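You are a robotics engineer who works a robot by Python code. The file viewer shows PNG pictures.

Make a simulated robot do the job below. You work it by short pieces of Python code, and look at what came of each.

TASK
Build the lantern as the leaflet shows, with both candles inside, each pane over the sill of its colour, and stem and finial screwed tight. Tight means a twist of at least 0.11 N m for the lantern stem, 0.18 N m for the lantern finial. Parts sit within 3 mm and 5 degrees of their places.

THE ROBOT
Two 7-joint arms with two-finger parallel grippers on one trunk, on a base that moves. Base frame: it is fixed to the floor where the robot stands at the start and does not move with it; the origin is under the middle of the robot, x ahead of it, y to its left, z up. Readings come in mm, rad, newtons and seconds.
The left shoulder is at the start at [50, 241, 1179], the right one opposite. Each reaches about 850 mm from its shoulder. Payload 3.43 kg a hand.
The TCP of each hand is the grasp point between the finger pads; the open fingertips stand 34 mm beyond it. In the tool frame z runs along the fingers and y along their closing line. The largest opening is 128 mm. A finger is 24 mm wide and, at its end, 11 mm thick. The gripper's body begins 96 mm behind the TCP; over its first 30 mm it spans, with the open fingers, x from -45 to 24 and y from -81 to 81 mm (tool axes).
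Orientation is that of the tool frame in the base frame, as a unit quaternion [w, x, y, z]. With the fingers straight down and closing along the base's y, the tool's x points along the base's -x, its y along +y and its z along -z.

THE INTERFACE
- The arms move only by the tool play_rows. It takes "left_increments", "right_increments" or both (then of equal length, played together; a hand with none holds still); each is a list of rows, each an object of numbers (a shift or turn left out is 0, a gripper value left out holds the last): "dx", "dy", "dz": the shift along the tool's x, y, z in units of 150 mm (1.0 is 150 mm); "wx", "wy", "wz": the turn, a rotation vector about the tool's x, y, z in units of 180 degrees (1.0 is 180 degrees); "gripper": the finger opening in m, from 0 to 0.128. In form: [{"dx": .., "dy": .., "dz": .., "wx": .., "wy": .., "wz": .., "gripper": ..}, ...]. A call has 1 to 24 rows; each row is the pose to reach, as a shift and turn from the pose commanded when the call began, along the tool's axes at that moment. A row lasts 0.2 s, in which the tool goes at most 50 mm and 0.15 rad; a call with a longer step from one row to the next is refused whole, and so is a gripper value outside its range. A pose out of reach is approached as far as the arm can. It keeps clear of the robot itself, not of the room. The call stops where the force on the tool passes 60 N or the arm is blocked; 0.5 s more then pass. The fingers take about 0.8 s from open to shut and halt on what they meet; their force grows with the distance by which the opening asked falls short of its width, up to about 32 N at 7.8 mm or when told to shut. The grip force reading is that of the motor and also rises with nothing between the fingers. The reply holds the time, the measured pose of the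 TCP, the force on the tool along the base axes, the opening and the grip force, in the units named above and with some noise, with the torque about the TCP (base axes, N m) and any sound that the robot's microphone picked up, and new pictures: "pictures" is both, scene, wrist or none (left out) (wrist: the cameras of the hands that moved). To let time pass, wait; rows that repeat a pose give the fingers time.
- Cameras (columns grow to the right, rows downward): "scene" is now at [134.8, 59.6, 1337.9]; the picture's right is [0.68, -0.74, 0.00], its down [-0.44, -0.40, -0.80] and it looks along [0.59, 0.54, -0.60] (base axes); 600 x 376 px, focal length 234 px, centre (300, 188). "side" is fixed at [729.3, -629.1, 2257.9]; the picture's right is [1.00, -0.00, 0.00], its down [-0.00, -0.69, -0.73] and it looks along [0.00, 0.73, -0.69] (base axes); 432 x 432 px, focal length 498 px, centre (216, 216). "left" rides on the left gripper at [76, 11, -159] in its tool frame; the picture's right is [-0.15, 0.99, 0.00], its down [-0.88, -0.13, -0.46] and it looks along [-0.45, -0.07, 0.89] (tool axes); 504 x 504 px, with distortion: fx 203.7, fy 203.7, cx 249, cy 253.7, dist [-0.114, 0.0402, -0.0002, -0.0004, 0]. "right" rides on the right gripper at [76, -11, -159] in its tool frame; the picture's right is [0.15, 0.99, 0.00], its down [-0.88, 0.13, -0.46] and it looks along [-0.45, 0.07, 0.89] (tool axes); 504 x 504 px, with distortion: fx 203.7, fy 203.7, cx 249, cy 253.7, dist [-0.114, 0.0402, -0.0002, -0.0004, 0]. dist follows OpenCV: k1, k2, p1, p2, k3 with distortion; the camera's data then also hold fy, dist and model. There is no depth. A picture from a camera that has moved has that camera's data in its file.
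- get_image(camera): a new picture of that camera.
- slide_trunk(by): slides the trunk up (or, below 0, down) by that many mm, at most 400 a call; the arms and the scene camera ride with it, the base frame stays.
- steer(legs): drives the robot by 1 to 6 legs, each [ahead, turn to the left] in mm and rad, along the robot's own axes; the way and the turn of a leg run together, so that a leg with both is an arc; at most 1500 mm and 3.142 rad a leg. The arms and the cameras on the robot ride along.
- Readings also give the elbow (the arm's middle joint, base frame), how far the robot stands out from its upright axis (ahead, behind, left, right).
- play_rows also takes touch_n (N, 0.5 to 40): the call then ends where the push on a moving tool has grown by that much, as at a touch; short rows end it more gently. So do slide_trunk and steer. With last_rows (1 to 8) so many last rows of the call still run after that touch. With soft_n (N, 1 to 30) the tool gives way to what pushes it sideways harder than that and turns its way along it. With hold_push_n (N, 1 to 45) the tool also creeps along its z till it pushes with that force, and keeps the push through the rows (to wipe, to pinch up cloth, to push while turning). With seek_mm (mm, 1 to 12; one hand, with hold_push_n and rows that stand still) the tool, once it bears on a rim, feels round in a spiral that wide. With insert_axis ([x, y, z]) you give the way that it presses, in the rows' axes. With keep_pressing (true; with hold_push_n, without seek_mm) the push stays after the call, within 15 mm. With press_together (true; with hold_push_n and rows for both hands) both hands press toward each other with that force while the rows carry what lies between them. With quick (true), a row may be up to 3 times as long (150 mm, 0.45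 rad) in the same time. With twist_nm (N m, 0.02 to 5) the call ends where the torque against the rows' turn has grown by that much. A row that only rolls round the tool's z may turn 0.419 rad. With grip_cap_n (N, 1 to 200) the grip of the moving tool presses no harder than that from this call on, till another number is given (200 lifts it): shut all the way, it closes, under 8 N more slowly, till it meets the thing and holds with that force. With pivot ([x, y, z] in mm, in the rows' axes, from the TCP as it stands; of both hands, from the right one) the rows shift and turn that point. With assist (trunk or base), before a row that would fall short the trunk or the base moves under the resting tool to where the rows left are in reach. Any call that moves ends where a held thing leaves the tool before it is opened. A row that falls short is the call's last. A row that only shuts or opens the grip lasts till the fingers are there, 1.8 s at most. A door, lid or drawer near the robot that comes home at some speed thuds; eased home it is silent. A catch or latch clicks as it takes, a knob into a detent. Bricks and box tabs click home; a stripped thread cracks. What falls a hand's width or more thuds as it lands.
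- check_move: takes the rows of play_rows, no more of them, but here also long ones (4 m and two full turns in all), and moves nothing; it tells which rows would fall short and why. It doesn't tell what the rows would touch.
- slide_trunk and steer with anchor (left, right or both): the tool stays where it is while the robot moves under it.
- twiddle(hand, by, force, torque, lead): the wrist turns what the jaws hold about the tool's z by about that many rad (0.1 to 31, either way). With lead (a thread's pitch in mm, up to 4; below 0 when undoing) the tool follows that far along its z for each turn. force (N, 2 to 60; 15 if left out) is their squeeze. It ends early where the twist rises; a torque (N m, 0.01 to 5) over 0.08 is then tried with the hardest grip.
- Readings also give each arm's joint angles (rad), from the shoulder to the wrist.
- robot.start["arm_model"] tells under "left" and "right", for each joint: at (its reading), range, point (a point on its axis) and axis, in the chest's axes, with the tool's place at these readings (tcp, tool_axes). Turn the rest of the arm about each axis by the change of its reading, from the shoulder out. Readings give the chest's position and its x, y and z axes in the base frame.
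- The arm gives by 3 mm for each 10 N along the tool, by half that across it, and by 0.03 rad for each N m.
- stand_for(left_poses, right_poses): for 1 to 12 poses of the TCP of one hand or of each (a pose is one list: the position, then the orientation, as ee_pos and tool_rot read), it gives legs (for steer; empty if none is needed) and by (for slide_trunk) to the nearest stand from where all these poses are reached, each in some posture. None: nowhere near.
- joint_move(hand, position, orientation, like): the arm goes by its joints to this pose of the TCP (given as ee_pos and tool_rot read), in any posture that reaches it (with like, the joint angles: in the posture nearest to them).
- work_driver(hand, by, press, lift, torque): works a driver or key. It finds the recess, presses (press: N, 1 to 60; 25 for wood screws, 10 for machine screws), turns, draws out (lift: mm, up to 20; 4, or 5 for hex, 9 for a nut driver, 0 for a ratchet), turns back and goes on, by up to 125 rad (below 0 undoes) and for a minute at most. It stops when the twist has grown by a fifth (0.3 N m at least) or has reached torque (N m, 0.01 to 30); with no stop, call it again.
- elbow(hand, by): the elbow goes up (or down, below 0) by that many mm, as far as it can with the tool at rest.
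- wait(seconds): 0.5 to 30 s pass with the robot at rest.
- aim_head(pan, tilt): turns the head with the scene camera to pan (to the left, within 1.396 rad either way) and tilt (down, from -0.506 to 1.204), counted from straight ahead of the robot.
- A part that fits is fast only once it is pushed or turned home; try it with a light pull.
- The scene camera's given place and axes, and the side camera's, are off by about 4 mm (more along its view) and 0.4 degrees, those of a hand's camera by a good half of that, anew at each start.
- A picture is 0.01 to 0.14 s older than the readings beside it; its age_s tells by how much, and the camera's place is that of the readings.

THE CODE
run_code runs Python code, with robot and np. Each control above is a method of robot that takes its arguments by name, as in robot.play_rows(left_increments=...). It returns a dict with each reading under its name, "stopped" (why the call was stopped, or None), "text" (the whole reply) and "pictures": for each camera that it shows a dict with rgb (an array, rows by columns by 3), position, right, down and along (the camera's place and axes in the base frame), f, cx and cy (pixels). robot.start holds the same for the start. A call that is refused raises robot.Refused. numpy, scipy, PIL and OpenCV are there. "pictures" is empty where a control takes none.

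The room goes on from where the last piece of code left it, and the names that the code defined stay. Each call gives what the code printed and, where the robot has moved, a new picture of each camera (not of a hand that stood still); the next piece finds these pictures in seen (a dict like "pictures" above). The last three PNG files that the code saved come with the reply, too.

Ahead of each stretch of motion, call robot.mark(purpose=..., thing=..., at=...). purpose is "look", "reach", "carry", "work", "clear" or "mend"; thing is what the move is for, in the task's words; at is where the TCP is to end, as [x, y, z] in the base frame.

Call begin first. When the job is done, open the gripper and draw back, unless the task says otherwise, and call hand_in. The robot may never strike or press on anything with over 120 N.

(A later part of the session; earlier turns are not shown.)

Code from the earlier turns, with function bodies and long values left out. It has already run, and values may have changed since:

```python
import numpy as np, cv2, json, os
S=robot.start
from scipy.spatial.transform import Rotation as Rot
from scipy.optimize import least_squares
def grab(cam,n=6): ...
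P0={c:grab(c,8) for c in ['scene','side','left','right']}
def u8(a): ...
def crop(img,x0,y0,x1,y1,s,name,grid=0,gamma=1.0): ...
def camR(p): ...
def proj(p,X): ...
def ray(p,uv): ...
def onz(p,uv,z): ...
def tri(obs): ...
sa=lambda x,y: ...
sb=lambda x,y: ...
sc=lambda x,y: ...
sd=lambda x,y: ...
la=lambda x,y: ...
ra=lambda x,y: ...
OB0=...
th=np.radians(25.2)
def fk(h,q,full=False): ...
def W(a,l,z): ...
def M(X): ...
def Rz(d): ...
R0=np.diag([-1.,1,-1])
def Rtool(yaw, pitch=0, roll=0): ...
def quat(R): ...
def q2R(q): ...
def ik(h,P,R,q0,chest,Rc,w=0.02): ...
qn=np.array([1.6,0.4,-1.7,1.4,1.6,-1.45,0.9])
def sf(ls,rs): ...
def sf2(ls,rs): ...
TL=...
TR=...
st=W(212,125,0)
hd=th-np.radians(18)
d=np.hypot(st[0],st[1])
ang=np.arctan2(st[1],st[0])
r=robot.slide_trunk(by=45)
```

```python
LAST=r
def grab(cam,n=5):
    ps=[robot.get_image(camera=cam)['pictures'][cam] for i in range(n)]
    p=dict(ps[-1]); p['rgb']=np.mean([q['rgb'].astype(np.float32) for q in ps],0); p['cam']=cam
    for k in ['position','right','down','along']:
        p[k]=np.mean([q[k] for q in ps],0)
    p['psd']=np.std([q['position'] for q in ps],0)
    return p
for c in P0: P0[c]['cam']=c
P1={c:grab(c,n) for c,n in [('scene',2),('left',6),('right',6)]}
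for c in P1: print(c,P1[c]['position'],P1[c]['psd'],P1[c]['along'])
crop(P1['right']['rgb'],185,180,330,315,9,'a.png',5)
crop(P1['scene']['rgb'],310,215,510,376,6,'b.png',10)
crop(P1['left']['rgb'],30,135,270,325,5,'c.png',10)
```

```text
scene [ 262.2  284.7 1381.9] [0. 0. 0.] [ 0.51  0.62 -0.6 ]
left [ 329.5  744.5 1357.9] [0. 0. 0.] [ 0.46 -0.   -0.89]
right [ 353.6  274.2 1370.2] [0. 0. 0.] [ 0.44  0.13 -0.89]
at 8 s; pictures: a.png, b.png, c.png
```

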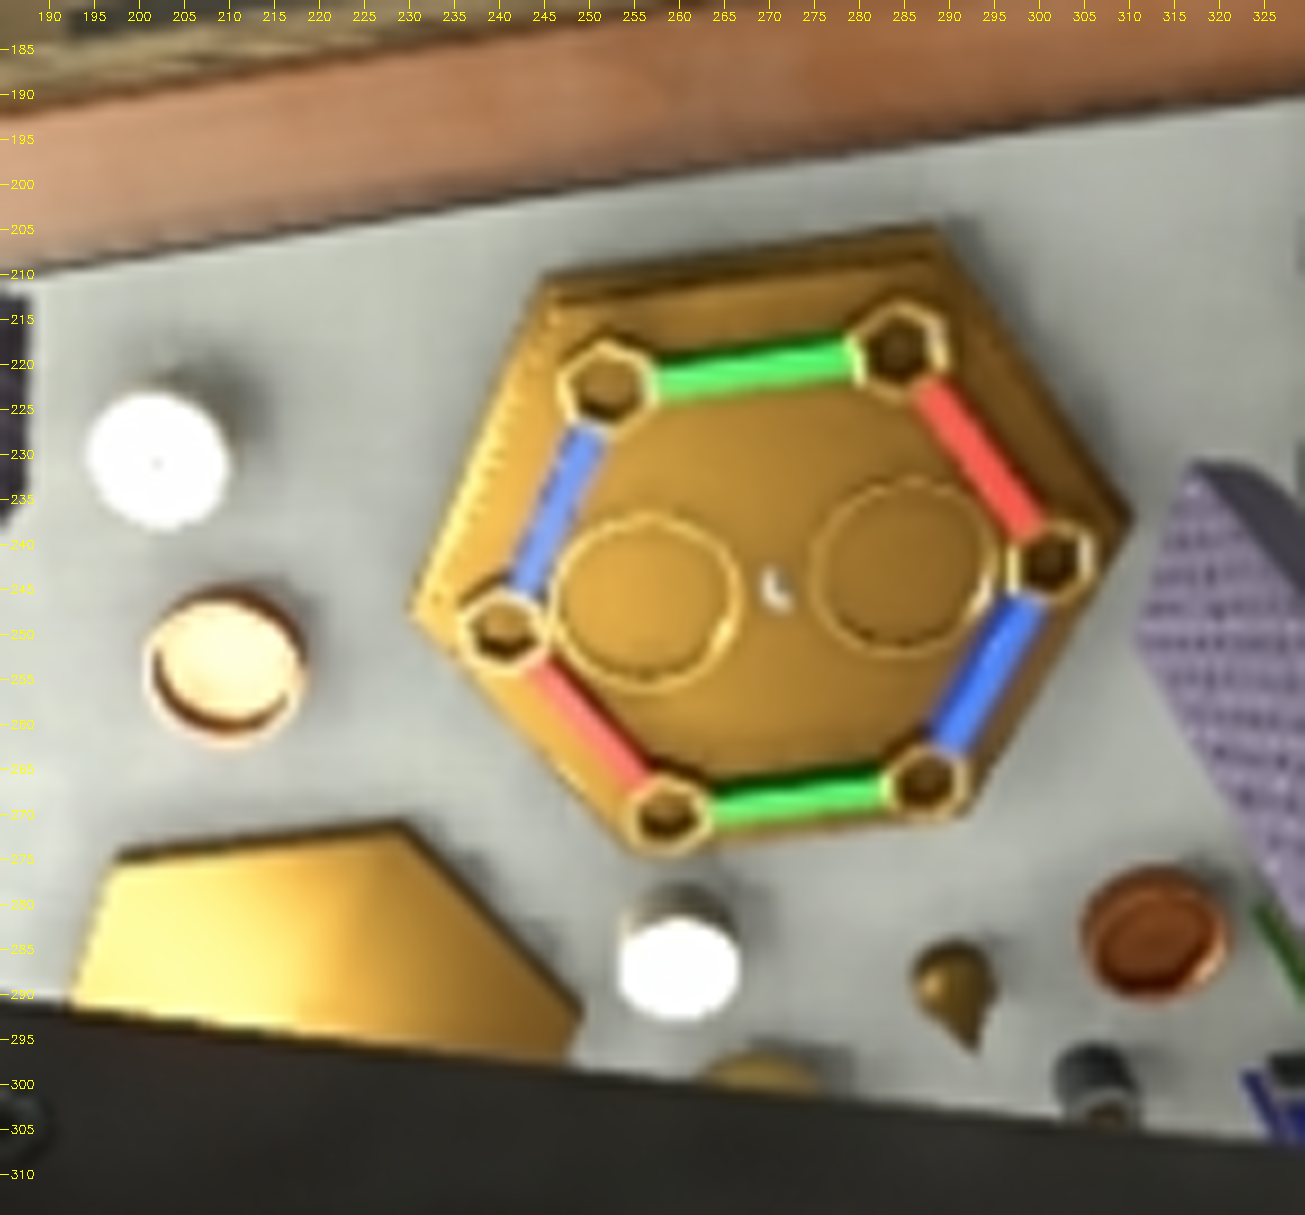

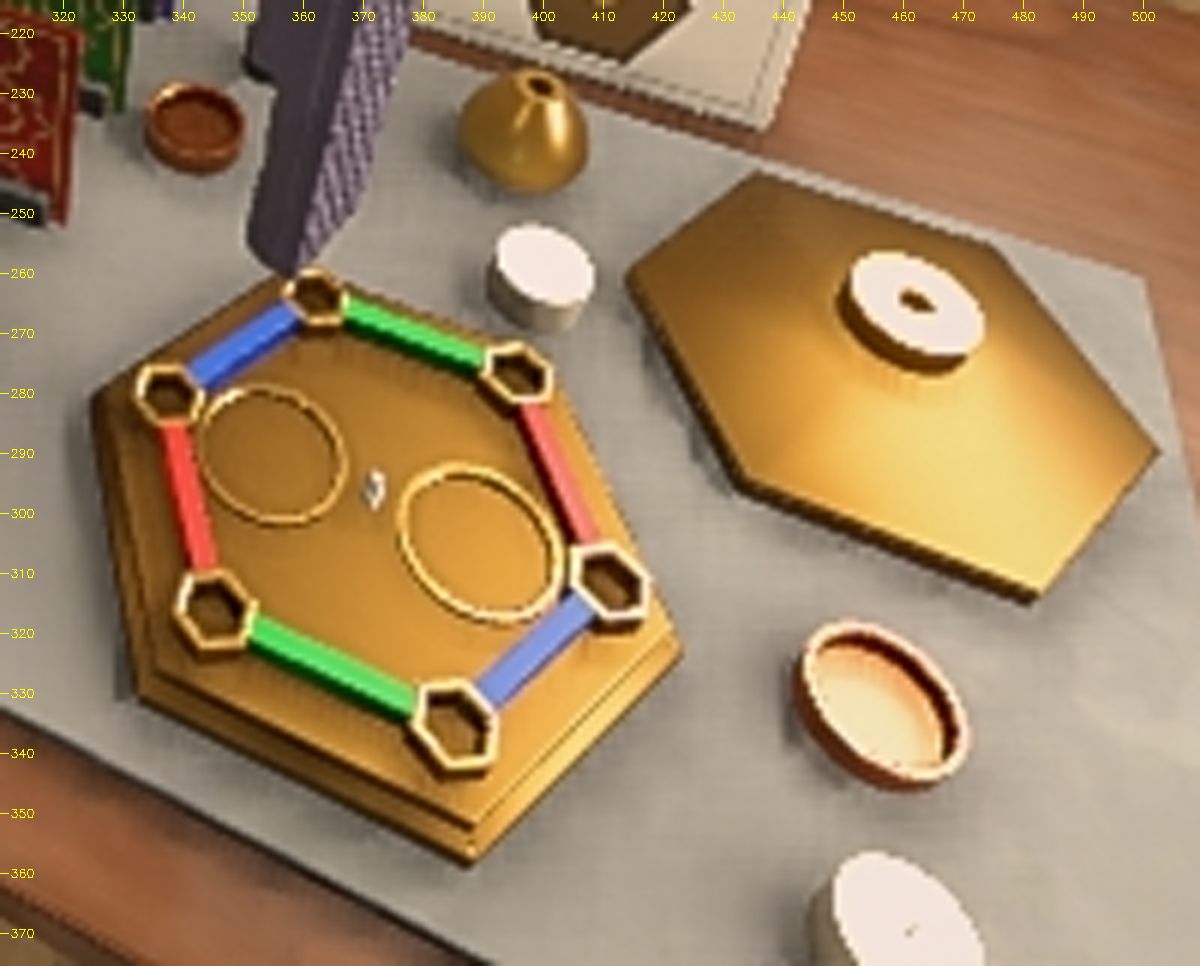

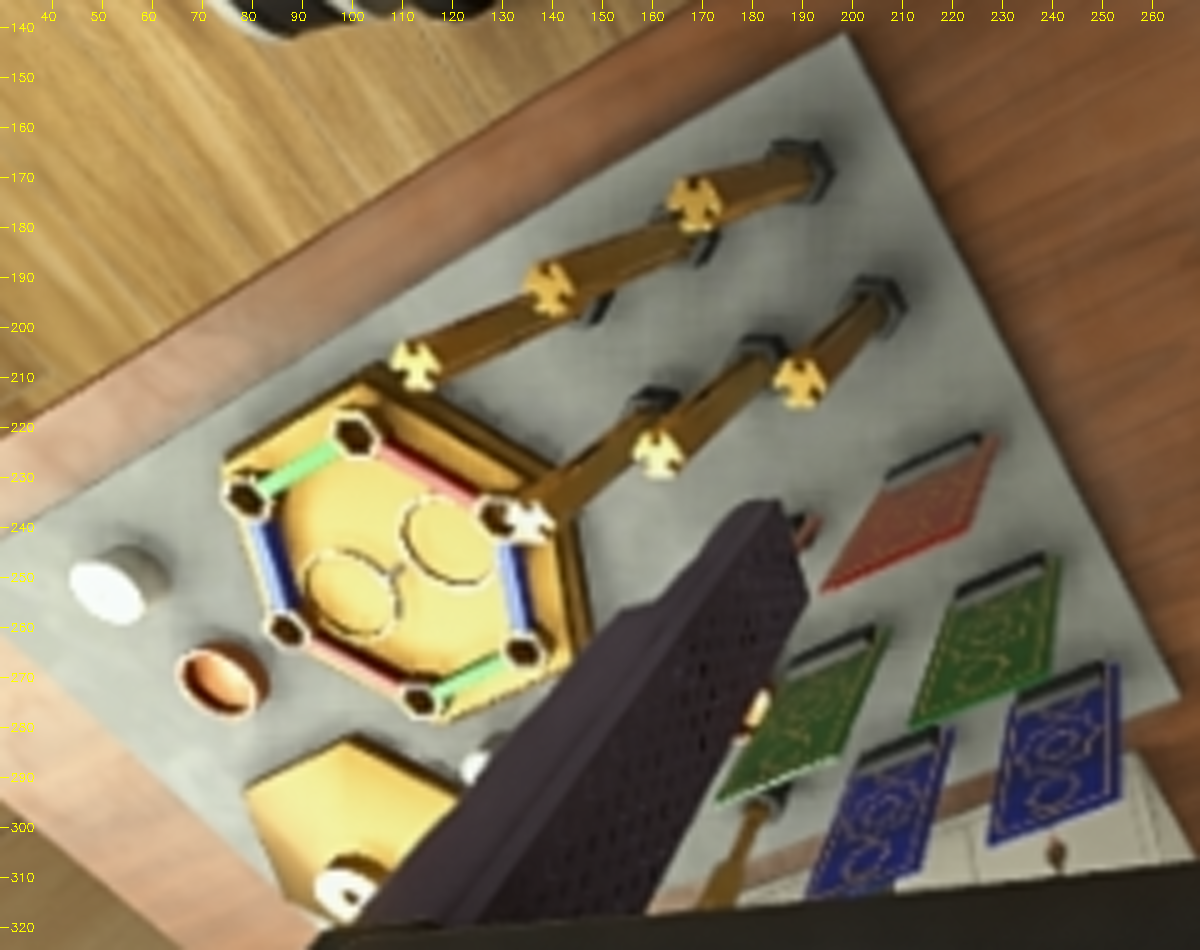

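```python
D=[]
for i in range(6):
    r=robot.wait(seconds=0.5)
    pl=robot.get_image(camera='left')['pictures']['left']; ps=robot.get_image(camera='scene')['pictures']['scene']
    D.append(r)
    Rl=q2R(r['left_tool_rot'])
    print(r['t'],r['left_ee_pos'],r['left_tool_rot'],pl['position'],(pl['along']*1000),Rl.T@(pl['position']-r['left_ee_pos']),r['chest position'],ps['position'],ps['along']*1000,r['left_wrist_force'],r['left_ft_torque'])
print(open('now.json').read()[:600])
```

```text
8.3 [408.2, 742.4, 1198.7] [0.0, -0.07, 0.998, -0.001] [ 329.3  744.4 1358.3] [ 456.2   -2.3 -889.9] [  77.87   12.68 -159.61] [137.4, 205.3, 1222.7] [ 262.   284.5 1382. ] [ 507.7  619.8 -598.4] [0.2, 0.7, -0.8] [-0.01, 0.03, 0.01]
8.8 [408.2, 742.4, 1198.7] [0.0, -0.07, 0.998, -0.001] [ 329.3  744.3 1358.3] [ 456.1   -2.2 -890. ] [  77.88   12.58 -159.61] [137.4, 205.3, 1222.7] [ 262.   284.5 1382. ] [ 507.7  619.8 -598.4] [0.3, -0.6, 0.2] [0.02, 0.01, -0.03]
9.3 [408.2, 742.4, 1198.7] [0.0, -0.07, 0.998, -0.001] [ 329.3  744.4 1358.3] [ 456.    -2.2 -890. ] [  77.87   12.68 -159.61] [137.4, 205.3, 1222.7] [ 262.   284.5 1382. ] [ 507.7  619.8 -598.4] [-0.1, -0.1, -0.2] [-0.01, 0.01, 0.01]
9.8 [408.2, 742.4, 1198.7] [0.0, -0.07, 0.998, -0.001] [ 329.3  744.4 1358.3] [ 456.1   -2.3 -889.9] [  77.87   12.68 -159.61] [137.4, 205.3, 1222.7] [ 262.   284.5 1382. ] [ 507.7  619.8 -598.4] [0.1, 0.3, 0.4] [0.04, 0.0, 0.01]
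10.3 [408.2, 742.4, 1198.7] [0.0, -0.07, 0.998, -0.001] [ 329.3  744.4 1358.3] [ 456.1   -2.3 -889.9] [  77.87   12.68 -159.61] [137.4, 205.3, 1222.7] [ 262.   284.5 1382. ] [ 507.7  619.8 -598.4] [0.4, 0.5, 0.5] [0.02, -0.01, -0.02]
10.8 [408.2, 742.4, 1198.7] [0.0, -0.07, 0.998, -0.001] [ 329.3  744.4 1358.3] [ 456.    -2.3 -890. ] [  77.87   12.68 -159.61] [137.4, 205.3, 1222.7] [ 262.   284.5 1382. ] [ 507.7  619.8 -598.4] [0.4, 0.8, 0.0] [-0.02, 0.01, 0.02]
{"scene": "pics/062_scene", "right": "pics/062_right", "left": "pics/062_left", "side": "pics/062_side"}
at 11 s; pictures: scene, side
```

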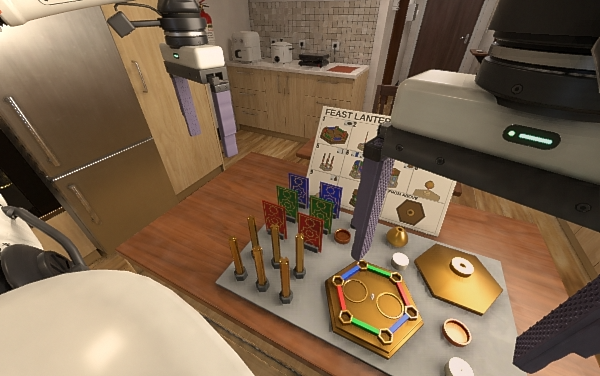

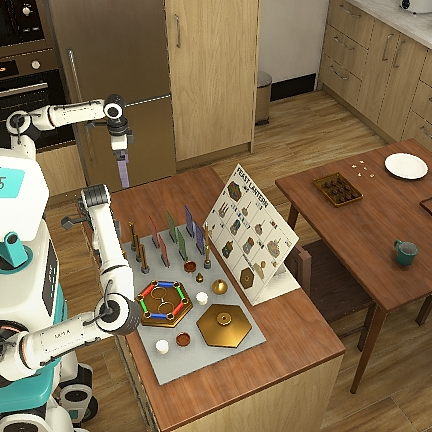

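```python
crop(P1['right']['rgb'],320,170,440,320,8,'a.png',5)
crop(P1['scene']['rgb'],210,165,360,315,8,'b.png',5)
crop(P1['scene']['rgb'],300,98,465,245,7,'c.png',10)
```

```text
at 11 s; pictures: a.png, b.png, c.png
```

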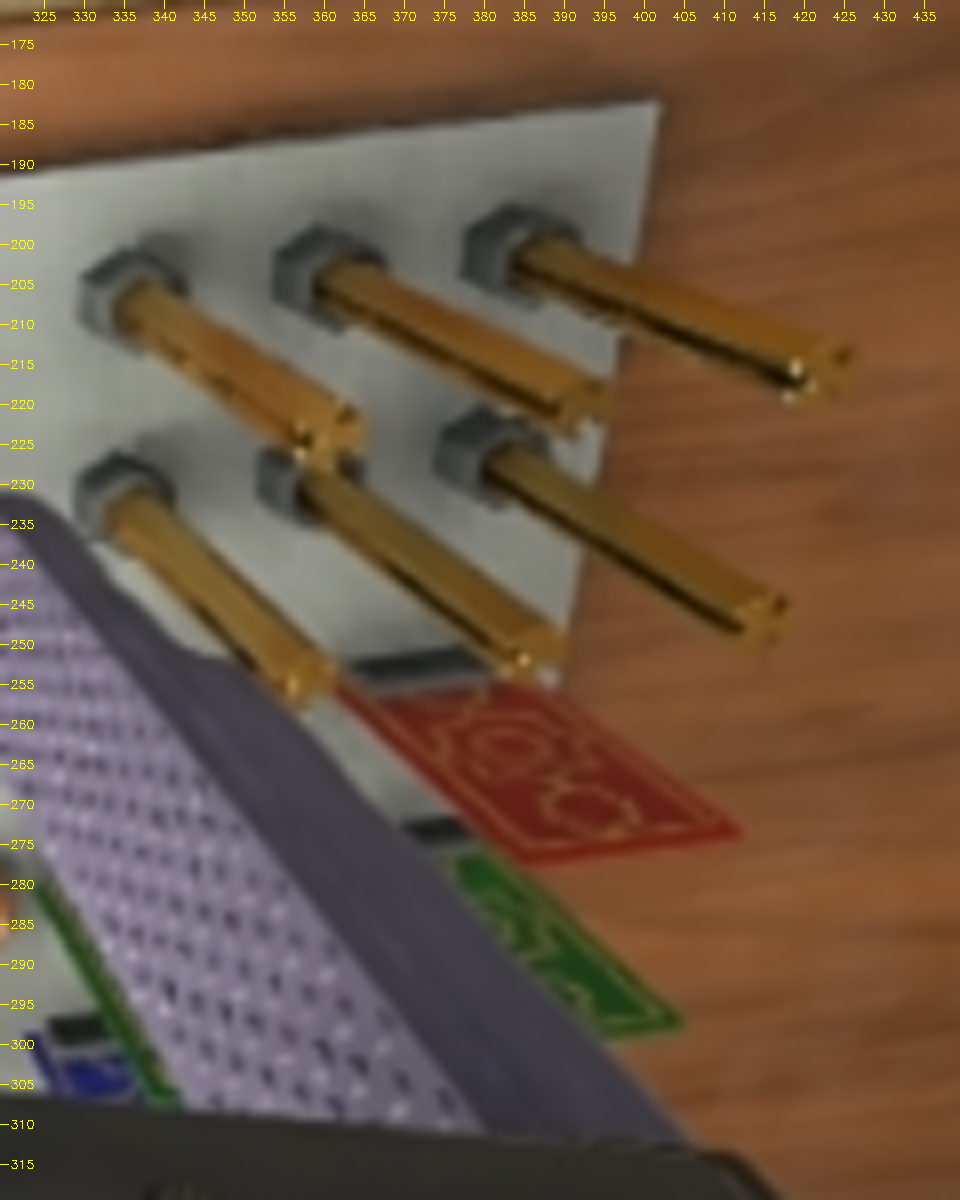

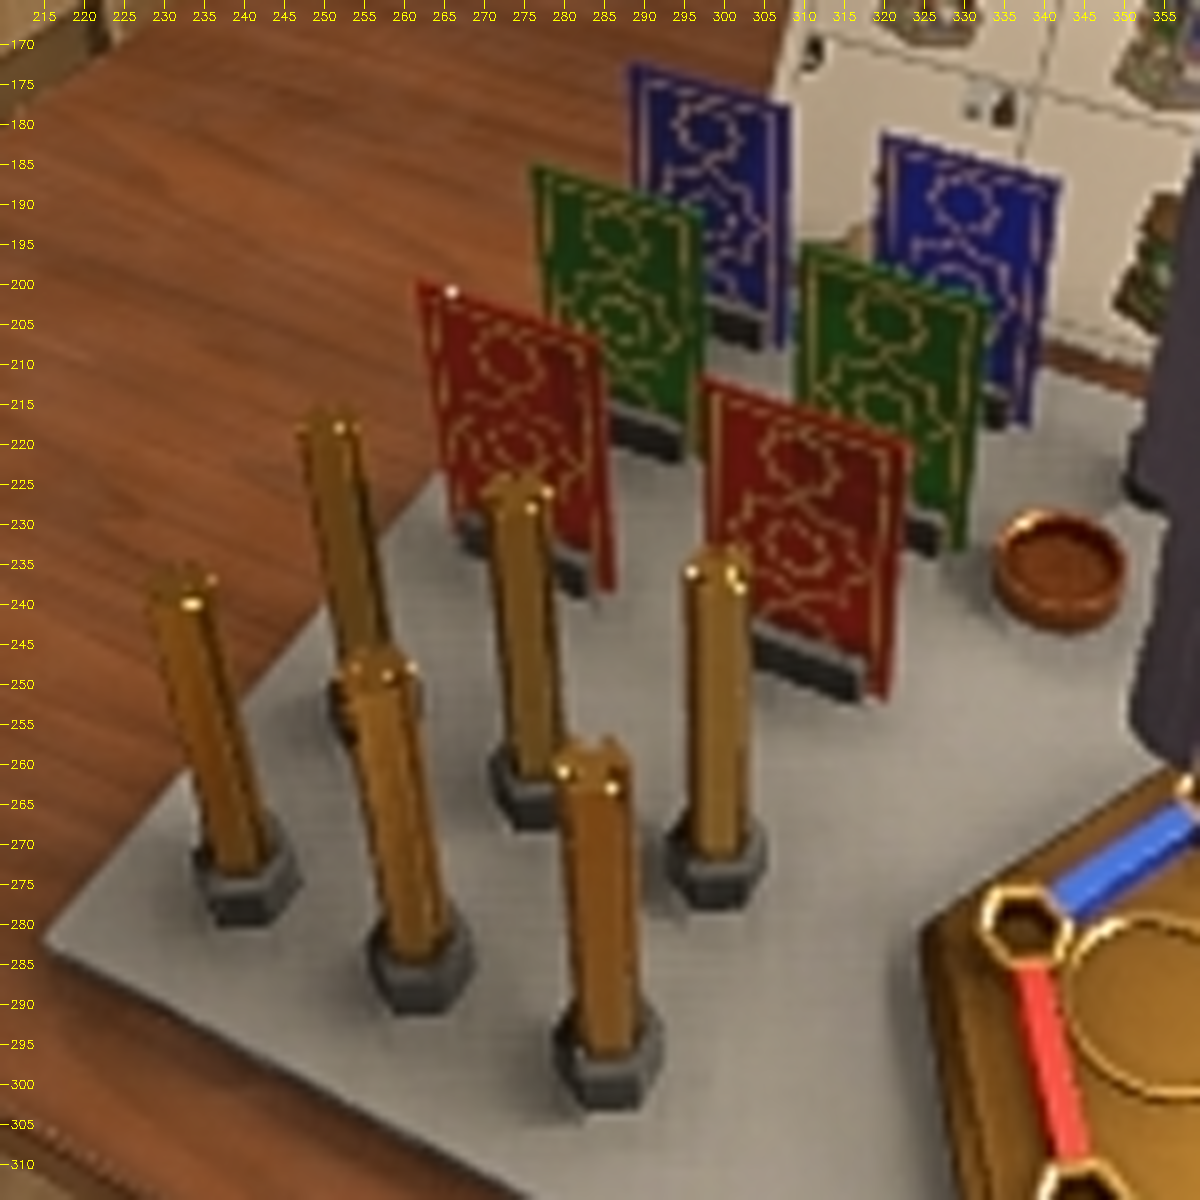

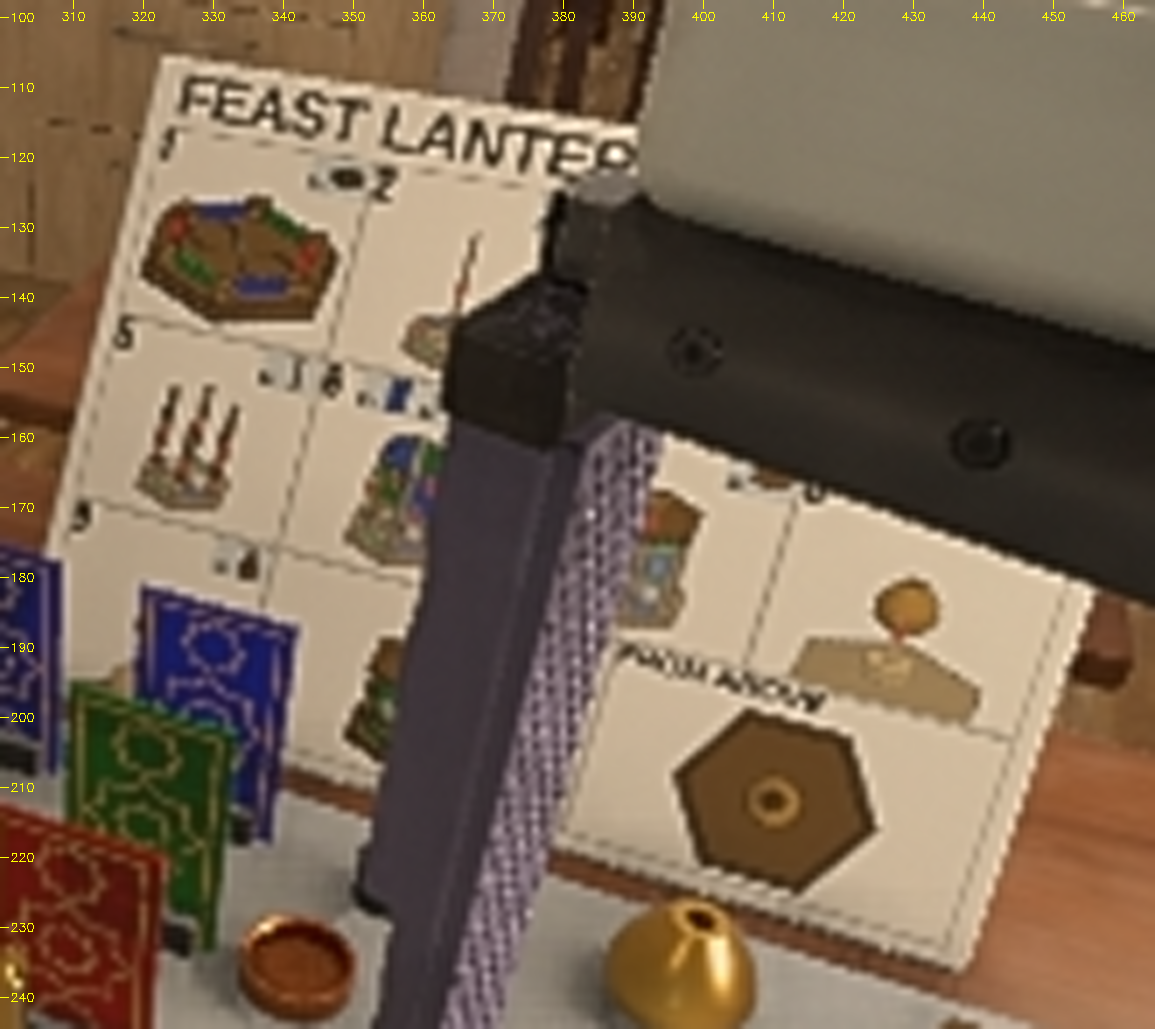

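```python
VIEWS={}
for c in P0: VIEWS[c+'0']=P0[c]
for c in P1: VIEWS[c+'1']=P1[c]
OB={k:[(c+'0',uv) for c,uv in v] for k,v in OB0.items()}
OB['roofc1']=[('scene0',sb(527,597)[1]),('side0',sc(1012,937)[1])]
def addobs(view,x0,y0,s,d):
    for k,(x,y) in d.items(): OB.setdefault(k,[]).append((view,np.array([x0+x/s,y0+y/s])))
addobs('right1',185,180,9,{'sock0':(900,349),'sock1':(1050,560),'sock2':(924,783),'sock3':(667,817),'sock4':(503,628),'sock5':(606,386),'stud':(781,597),'candle2':(158,462),'candle1':(679,967),'cup2':(225,672),'cup1':(1157,940),'finialtop':(975,1052),'roofc1':(582,1018),'roofc3':(402,833),'roofc4':(118,863)})
addobs('scene1',310,215,6,{'sock0':(213,608),'sock1':(168,393),'sock2':(317,295),'sock3':(516,372),'sock4':(608,582),'sock5':(455,723),'stud':(375,481),'candle2':(911,931),'candle1':(544,266),'cup2':(885,702),'cup1':(196,120),'dometop':(540,86),'roofknob':(916,301),'matFR':(1143,276),'roofc1':(627,270),'roofc3':(744,478),'roofc4':(1038,591),'roofc2':(1159,449)})
addobs('left1',30,135,5,{'sock0':(355,436),'sock2':(523,651),'sock3':(420,700),'sock4':(287,629),'sock5':(246,497),'candle2':(108,593),'cup2':(216,684),'postA':(694,204),'postB':(548,287),'postC':(414,365),'postD':(800,382),'postE':(657,452),'postF':(528,522),'matNL':(846,34),'matFL':(1181,698),'roofknob':(353,897),'roofc3':(352,740),'roofc4':(245,795),'red1TL':(966,537),'red1TR':(822,591),'green1TL':(1052,697),'green1TR':(908,727),'blue1TL':(1121,797),'blue1TR':(989,845),'green2TR':(715,803)})
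addobs('side0',100,200,9,{'roofknob':(1116,1065),'roofc3':(866,1105),'red1TL':(444,145)})
addobs('right1',320,170,8,{'matNL':(660,100),'postA':(822,374),'postB':(580,404),'postC':(332,437),'postD':(763,618),'postE':(535,654),'postF':(309,682),'red1TL':(745,834),'red1TR':(527,866),'green1TL':(686,1026)})
addobs('scene1',210,165,8,{'matNL':(43,938),'postA':(181,586),'postB':(379,666),'postC':(592,765),'postD':(329,427),'postE':(519,490),'postF':(718,568),'red1TL':(416,282),'red1TR':(604,339),'red2TL':(698,377),'red2TR':(910,440),'green1TL':(530,164),'green2TL':(797,242),'green2TR':(992,297),'blue1TL':(627,62),'blue1TR':(793,105),'blue2TL':(881,133),'blue2TR':(1062,181),'red2BR':(888,701)})
addobs('scene1',300,98,7,{'leafTL':(161,55)})
addobs('side0',100,200,9,{'green2TL':(697,252)})
OB['roofc2']=[('scene0',sb(928,661)[1]),('scene1',np.array([310+1159/6,215+449/6])),('side0',sd(735,985)[1])]
CAL={c:np.zeros(7) for c in ['scene','side','left','right']}
def corr(p,c=None,n=None):
    c=CAL[p['cam']] if c is None else c
    d=np.array(c[:6],float)+(0 if n is None else n)
    R=camR(p); q=dict(p); q['position']=p['position']+d[:3]@R
    R2=Rot.from_rotvec(d[3:6]/1000).as_matrix().T@R
    q['right'],q['down'],q['along']=R2
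    if len(c)>6:
        q['f']=p['f']*(1+c[6]/1000); q['fy']=p.get('fy',p['f'])*(1+c[6]/1000)
    return q
PRI={'scene':[3,3,5,6,6,6,2],'side':[3,3,5,6,6,6,2],'left':[2,2,3,4,4,4,2],'right':[2,2,3,4,4,4,2]}
NP=np.array([.6,.6,.6,.7,.7,.7])
def BA(verbose=True):
    keys=[k for k in OB if len(OB[k])>=2]; cams=list(CAL); vs=list(VIEWS)
    Xi=np.array([tri([(corr(VIEWS[v]),uv) for v,uv in OB[k]])[0] for k in keys])
    x0=np.concatenate([np.concatenate([CAL[c] for c in cams]),np.zeros(6*len(vs)),Xi.ravel()])
    byv={v:([],[]) for v in vs}
    for i,k in enumerate(keys):
        for v,uv in OB[k]: byv[v][0].append(i); byv[v][1].append(uv)
    def un(x):
        C={c:x[7*i:7*i+7] for i,c in enumerate(cams)}; o=7*len(cams)
        N={v:x[o+6*i:o+6*i+6] for i,v in enumerate(vs)}; o+=6*len(vs)
        return C,N,x[o:].reshape(-1,3)
    def f(x,det=False):
        C,N,X=un(x); res=[]; dd={}
        for v in vs:
            if not byv[v][0]: continue
            e=proj(corr(VIEWS[v],C[VIEWS[v]['cam']],N[v]),X[byv[v][0]])-np.array(byv[v][1]); dd[v]=e
            e=e/0.3; n=np.linalg.norm(e,axis=1,keepdims=True); res.append((e/(1+(n/2)**2)**0.25).ravel())
        if det: return dd
        for c in cams: res.append(C[c]/PRI[c])
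        for v in vs: res.append(N[v]/NP)
        return np.concatenate(res)
    s=least_squares(f,x0); C,N,X=un(s.x); dd=f(s.x,True)
    cov=np.linalg.inv(s.jac.T@s.jac); sd_=np.sqrt(np.diag(cov)); Cs,Ns,Xs=un(sd_)
    for c in cams: CAL[c]=C[c]; print(c,C[c],'+-',Cs[c])
    for v in dd:
        n=np.linalg.norm(dd[v],axis=1)
        if verbose: print(v,'rms',round(float(np.sqrt((n**2).mean())),2),N[v],[(keys[byv[v][0][i]],round(float(n[i]),1)) for i in np.where(n>0.9)[0]])
    return dict(zip(keys,X)),N,dict(zip(keys,Xs))
XB,NB,XS=BA()
for k in XB: print(k,M(XB[k]),XS[k])
```

```text
scene [ 1.15 -0.59  1.31  4.87 -0.49 -1.33  0.14] +- [1.6  1.67 1.99 2.15 2.36 2.03 1.79]
side [-1.46  0.79 -3.27  1.95 -2.79  4.18 -0.36] +- [2.72 2.71 3.73 1.94 1.96 2.29 1.81]
left [-0.21 -2.66 -1.5  -1.69  3.69 -2.62 -0.09] +- [1.48 1.41 1.99 2.58 2.25 1.79 1.86]
right [-0.49  2.29  1.52 -2.1   2.07  1.28  1.5 ] +- [1.45 1.43 1.95 2.5  2.21 1.7  1.82]
scene0 rms 0.34 [-0.11  0.32  0.01 -0.36  0.06  0.18] []
side0 rms 0.5 [-0.06  0.03 -0.05  0.03 -0.04  0.06] [('stemtop', 0.9), ('green2TR', 2.3)]
left0 rms 0.64 [-0.07 -0.59 -0.23  0.08 -0.16  0.02] [('stud', 1.6), ('cup2', 1.2), ('red2TR', 1.2)]
right0 rms 0.7 [ 0.18  0.89 -0.74 -0.62  0.43 -0.21] [('postB', 1.1), ('postF', 1.3)]
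scene1 rms 0.39 [ 0.16 -0.35  0.01  0.42 -0.06 -0.2 ] [('red2TL', 1.3)]
left1 rms 1.13 [ 0.05  0.35  0.17 -0.14  0.27 -0.1 ] [('green1TL', 4.9), ('roofc4', 1.2), ('red1TL', 1.8)]
right1 rms 0.29 [-0.23 -0.69  0.8   0.55 -0.36  0.25] []
matNL [550.44 450.8  889.38] [1.85 1.64 2.31]
matNR [ 546.89 -148.05  882.22] [2.24 1.85 2.46]
matFR [ 903.76 -151.07  887.9 ] [2.57 2.12 2.62]
sock0 [591.79 158.68 918.02] [1.89 1.62 2.16]
sock1 [656.47 194.93 919.07] [1.99 1.69 2.33]
sock2 [721.34 157.12 918.98] [2.06 1.72 2.25]
sock3 [720.92  82.3  917.76] [2.1  1.74 2.24]
sock4 [655.11  45.43 917.7 ] [2.02 1.71 2.2 ]
sock5 [590.64  83.28 917.59] [1.93 1.65 2.17]
stud [656.74 121.06 917.71] [2.03 1.71 2.38]
postA [ 588.43  405.04 1020.97] [1.71 1.54 2.08]
postB [ 588.31  345.43 1021.34] [1.71 1.52 2.04]
postC [ 587.25  285.35 1021.95] [1.71 1.51 2.  ]
postD [ 653.23  405.06 1021.03] [1.78 1.59 2.12]
postE [ 653.14  344.47 1020.57] [1.78 1.57 2.07]
postF [ 652.59  284.79 1021.24] [1.78 1.56 2.05]
stemtop [ 861.5   208.05 1118.15] [2.32 2.36 2.43]
stemknob [861.93 208.01 994.94] [2.29 2.31 2.57]
stemhold [862.4  208.43 912.16] [2.41 2.49 2.84]
finialtop [812.17 164.29 929.79] [2.3  2.06 2.6 ]
dometop [856.82  94.23 934.19] [2.35 1.98 2.49]
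candle1 [782.11  77.94 909.58] [2.28 1.87 2.51]
candle2 [595.33 -39.14 909.59] [2.03 1.74 2.22]
cup1 [802.51 228.16 901.69] [2.28 2.05 2.67]
cup2 [664.02 -39.38 900.89] [2.13 1.81 2.31]
roofc1 [806.47  44.6  895.76] [2.35 1.92 2.54]
roofc2 [ 806.32 -136.57  896.44] [2.42 2.   2.49]
red2TR [ 731.34  263.19 1006.69] [1.97 1.77 2.22]
red2TL [ 730.18  325.87 1008.42] [1.95 1.75 2.19]
red2BR [731.76 263.27 891.09] [2.2  2.16 2.65]
green2TR [ 798.67  261.63 1007.85] [2.07 1.73 2.22]
blue2TR [ 869.57  260.7  1006.91] [2.32 2.15 2.52]
blue2TL [ 868.89  325.81 1007.26] [2.28 2.27 2.55]
blue1TL [ 870.57  425.93 1008.12] [2.1  1.85 2.28]
green1TL [ 801.14  426.93 1007.4 ] [2.05 2.1  2.42]
leafTL [1083.48  408.37 1146.16] [2.51 2.61 2.5 ]
leafTR [1079.78  -12.21 1145.89] [2.56 2.3  2.56]
roofc3 [728.78   0.31 895.96] [2.21 1.83 2.36]
roofc4 [726.58 -88.95 898.14] [2.6  1.92 2.75]
roofknob [805.47 -45.88 931.51] [2.28 1.9  2.34]
red1TL [ 729.81  426.68 1009.29] [1.91 1.81 2.31]
red1TR [ 729.58  362.75 1008.68] [1.91 1.67 2.21]
blue1TR [ 870.76  360.72 1007.33] [2.31 1.83 2.46]
green2TL [ 800.67  327.92 1006.68] [2.16 2.27 2.65]
at 11 s; pictures: none, as the robot has not moved
```

```python
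LAST=D[-1]
def chest(r=None):
    r=r or LAST; return np.array(r['chest position']),np.array(r['chest axes']).T
c,Rc=chest()
q0=np.array(LAST['left_joint angles'])
for tgt in [(800,260,1200),(840,215,1190),(760,330,1210)]:
    q1,e,er=ik('left',W(*tgt),Rtool(0),qn,c,Rc); print(tgt,q1,e,er)
    for s in np.linspace(0,1,7):
        p,Q,pts,ax=fk('left',q0+(q1-q0)*s,True); Qw=Rc@Q
        print('   ',M(c+Rc@p),'z',M(Qw[:,2]),'elbow',M(c+Rc@pts[3]))
import inspect
print([m for m in dir(robot) if not m.startswith('_')])
```

```text
(800, 260, 1200) [ 2.24  0.67 -2.01  1.22  2.05 -1.75  0.78] 0.0037442239545427613 0.0010265976161247137
    [ 685.07  497.96 1198.15] z [ 0.  0. -1.] elbow [ 409.16  601.94 1375.23]
    [ 684.26  521.28 1144.81] z [-0.01 -0.27 -0.96] elbow [ 400.17  635.62 1300.39]
    [ 704.25  482.36 1093.27] z [-0.08 -0.46 -0.88] elbow [ 432.22  636.29 1234.62]
    [ 733.37  405.33 1072.14] z [-0.18 -0.53 -0.83] elbow [ 491.11  608.25 1204.43]
    [ 758.04  325.29 1085.58] z [-0.24 -0.46 -0.86] elbow [ 551.62  561.09 1222.87]
    [ 778.49  271.8  1126.96] z [-0.2  -0.26 -0.94] elbow [ 587.09  506.26 1285.51]
    [ 800.02  260.   1200.  ] z [ 0. -0. -1.] elbow [ 578.64  453.48 1373.19]
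(840, 215, 1190) [ 2.11  0.47 -1.98  0.93  2.04 -1.75  0.7 ] 0.004101220810477588 0.001266024856598743
    [ 685.07  497.96 1198.15] z [ 0.  0. -1.] elbow [ 409.16  601.94 1375.23]
    [ 692.01  525.25 1136.24] z [-0.02 -0.3  -0.95] elbow [ 406.65  636.11 1291.98]
    [ 719.03  483.35 1073.45] z [-0.09 -0.51 -0.85] elbow [ 446.41  631.2  1220.04]
    [ 754.39  396.81 1043.69] z [-0.21 -0.58 -0.79] elbow [ 512.53  592.2  1187.48]
    [ 784.64  305.02 1054.12] z [-0.3  -0.49 -0.82] elbow [ 577.71  530.34 1207.23]
    [ 811.64  240.19 1100.31] z [-0.24 -0.28 -0.93] elbow [ 614.11  458.99 1273.02]
    [ 840.02  215.   1190.  ] z [ 0. -0. -1.] elbow [ 603.48  389.59 1363.11]
(760, 330, 1210) [ 2.39  0.9  -2.06  1.44  2.03 -1.81  0.78] 0.005383173504467912 0.0010425750564095528
    [ 685.07  497.96 1198.15] z [ 0.  0. -1.] elbow [ 409.16  601.94 1375.23]
    [ 675.54  523.36 1154.54] z [-0.01 -0.23 -0.97] elbow [ 392.24  634.83 1309.53]
    [ 686.87  493.62 1111.41] z [-0.06 -0.4  -0.91] elbow [ 414.25  640.96 1249.56]
    [ 709.47  431.38 1094.54] z [-0.13 -0.47 -0.87] elbow [ 463.08  623.92 1220.03]
    [ 730.38  367.67 1108.37] z [-0.19 -0.41 -0.89] elbow [ 516.05  591.84 1233.9 ]
    [ 746.78  328.85 1146.85] z [-0.15 -0.24 -0.96] elbow [ 548.25  554.48 1288.44]
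    [ 760.02  330.01 1210.  ] z [ 0. -0. -1.] elbow [ 540.9   520.09 1367.01]
['Refused', 'start']
at 11 s; pictures: none, as the robot has not moved
```

```python
def pose(h,r=None):
    r=r or LAST; return np.array(r[h+'_ee_pos']),q2R(r[h+'_tool_rot'])
def brief(r,hs=('left','right')):
    print('t',r['t'],'stopped:',r['stopped'])
    for h in hs:
        P,R=pose(h,r); e=Rot.from_matrix(Rz(np.degrees(th)).T@R@R0.T).as_euler('ZYX',degrees=True)
        print(' ',h,M(P),'ypr',e,'w',r[h+'_grip_width'],'gf',r[h+'_gripper_force'],'F',M(np.array(r[h+'_wrist_force'])),'T',M(np.array(r[h+'_ft_torque'])),'q',np.array(r[h+'_joint angles']))
    std=('t:','left_','right_','trunk travel','robot x','stands out','chest axes','head pan')
    ex=[l for l in r['text'].split('\n') if not l.startswith(std)]
    if ex: print('  ',' | '.join(ex))
def mark(purpose,thing,P): robot.mark(purpose=purpose,thing=thing,at=[round(float(v),1) for v in P])
tgt=W(775,300,1210)
q1,e,er=ik('left',tgt,Rtool(0),qn,c,Rc); print(q1)
mark('reach','lantern stem',W(862,208,1060))
try:
    LAST=robot.joint_move(hand='left',position=[float(v) for v in tgt],orientation=quat(Rtool(0)),like=[float(v) for v in q1]); brief(LAST)
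except robot.Refused as e: print('refused',e)
```

```text
[ 2.33  0.8  -2.04  1.36  2.05 -1.78  0.79]
t 15.7 stopped: None
  left [ 774.16  300.81 1209.  ] ypr [-0.02  0.11  0.02] w 128.3 gf 0.0 F [-0.45  0.21  0.3 ] T [-0.03  0.   -0.02] q [ 2.32  0.8  -2.03  1.36  2.04 -1.79  0.79]
  right [ 513.88   85.43 1210.5 ] ypr [-17.05   0.     0.  ] w 127.9 gf 0.1 F [-0.84  1.5   1.2 ] T [ 0.02 -0.08  0.  ] q [ 1.91  0.02 -1.17  1.65 -1.17  1.93 -1.36]
   chest position: [137.0, 206.1, 1223.2]
at 16 s; pictures: scene, left, side
```

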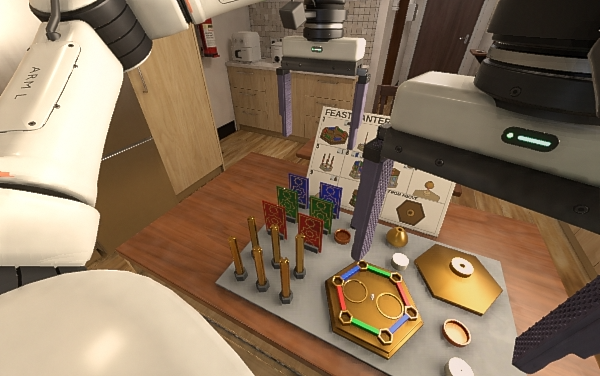

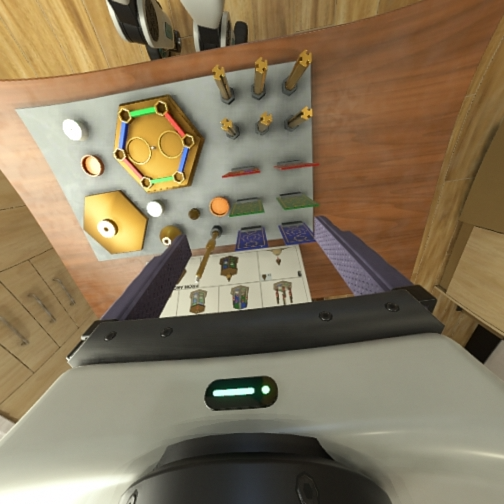

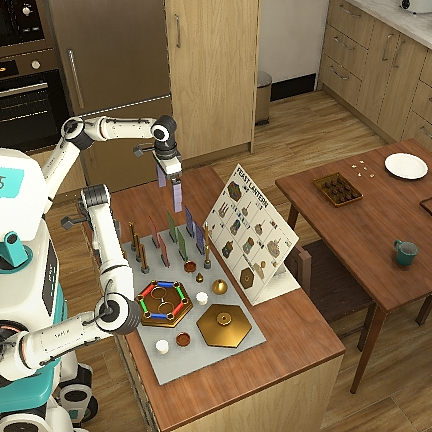

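```python
P2=grab('left',6); VIEWS['left2']=P2
crop(P2['rgb'],55,85,215,260,7,'a.png',10)
crop(P2['rgb'],200,40,330,180,8,'b.png',10)
crop(P2['rgb'],155,185,325,320,8,'c.png',10)
```

```text
at 16 s; pictures: a.png, b.png, c.png
```

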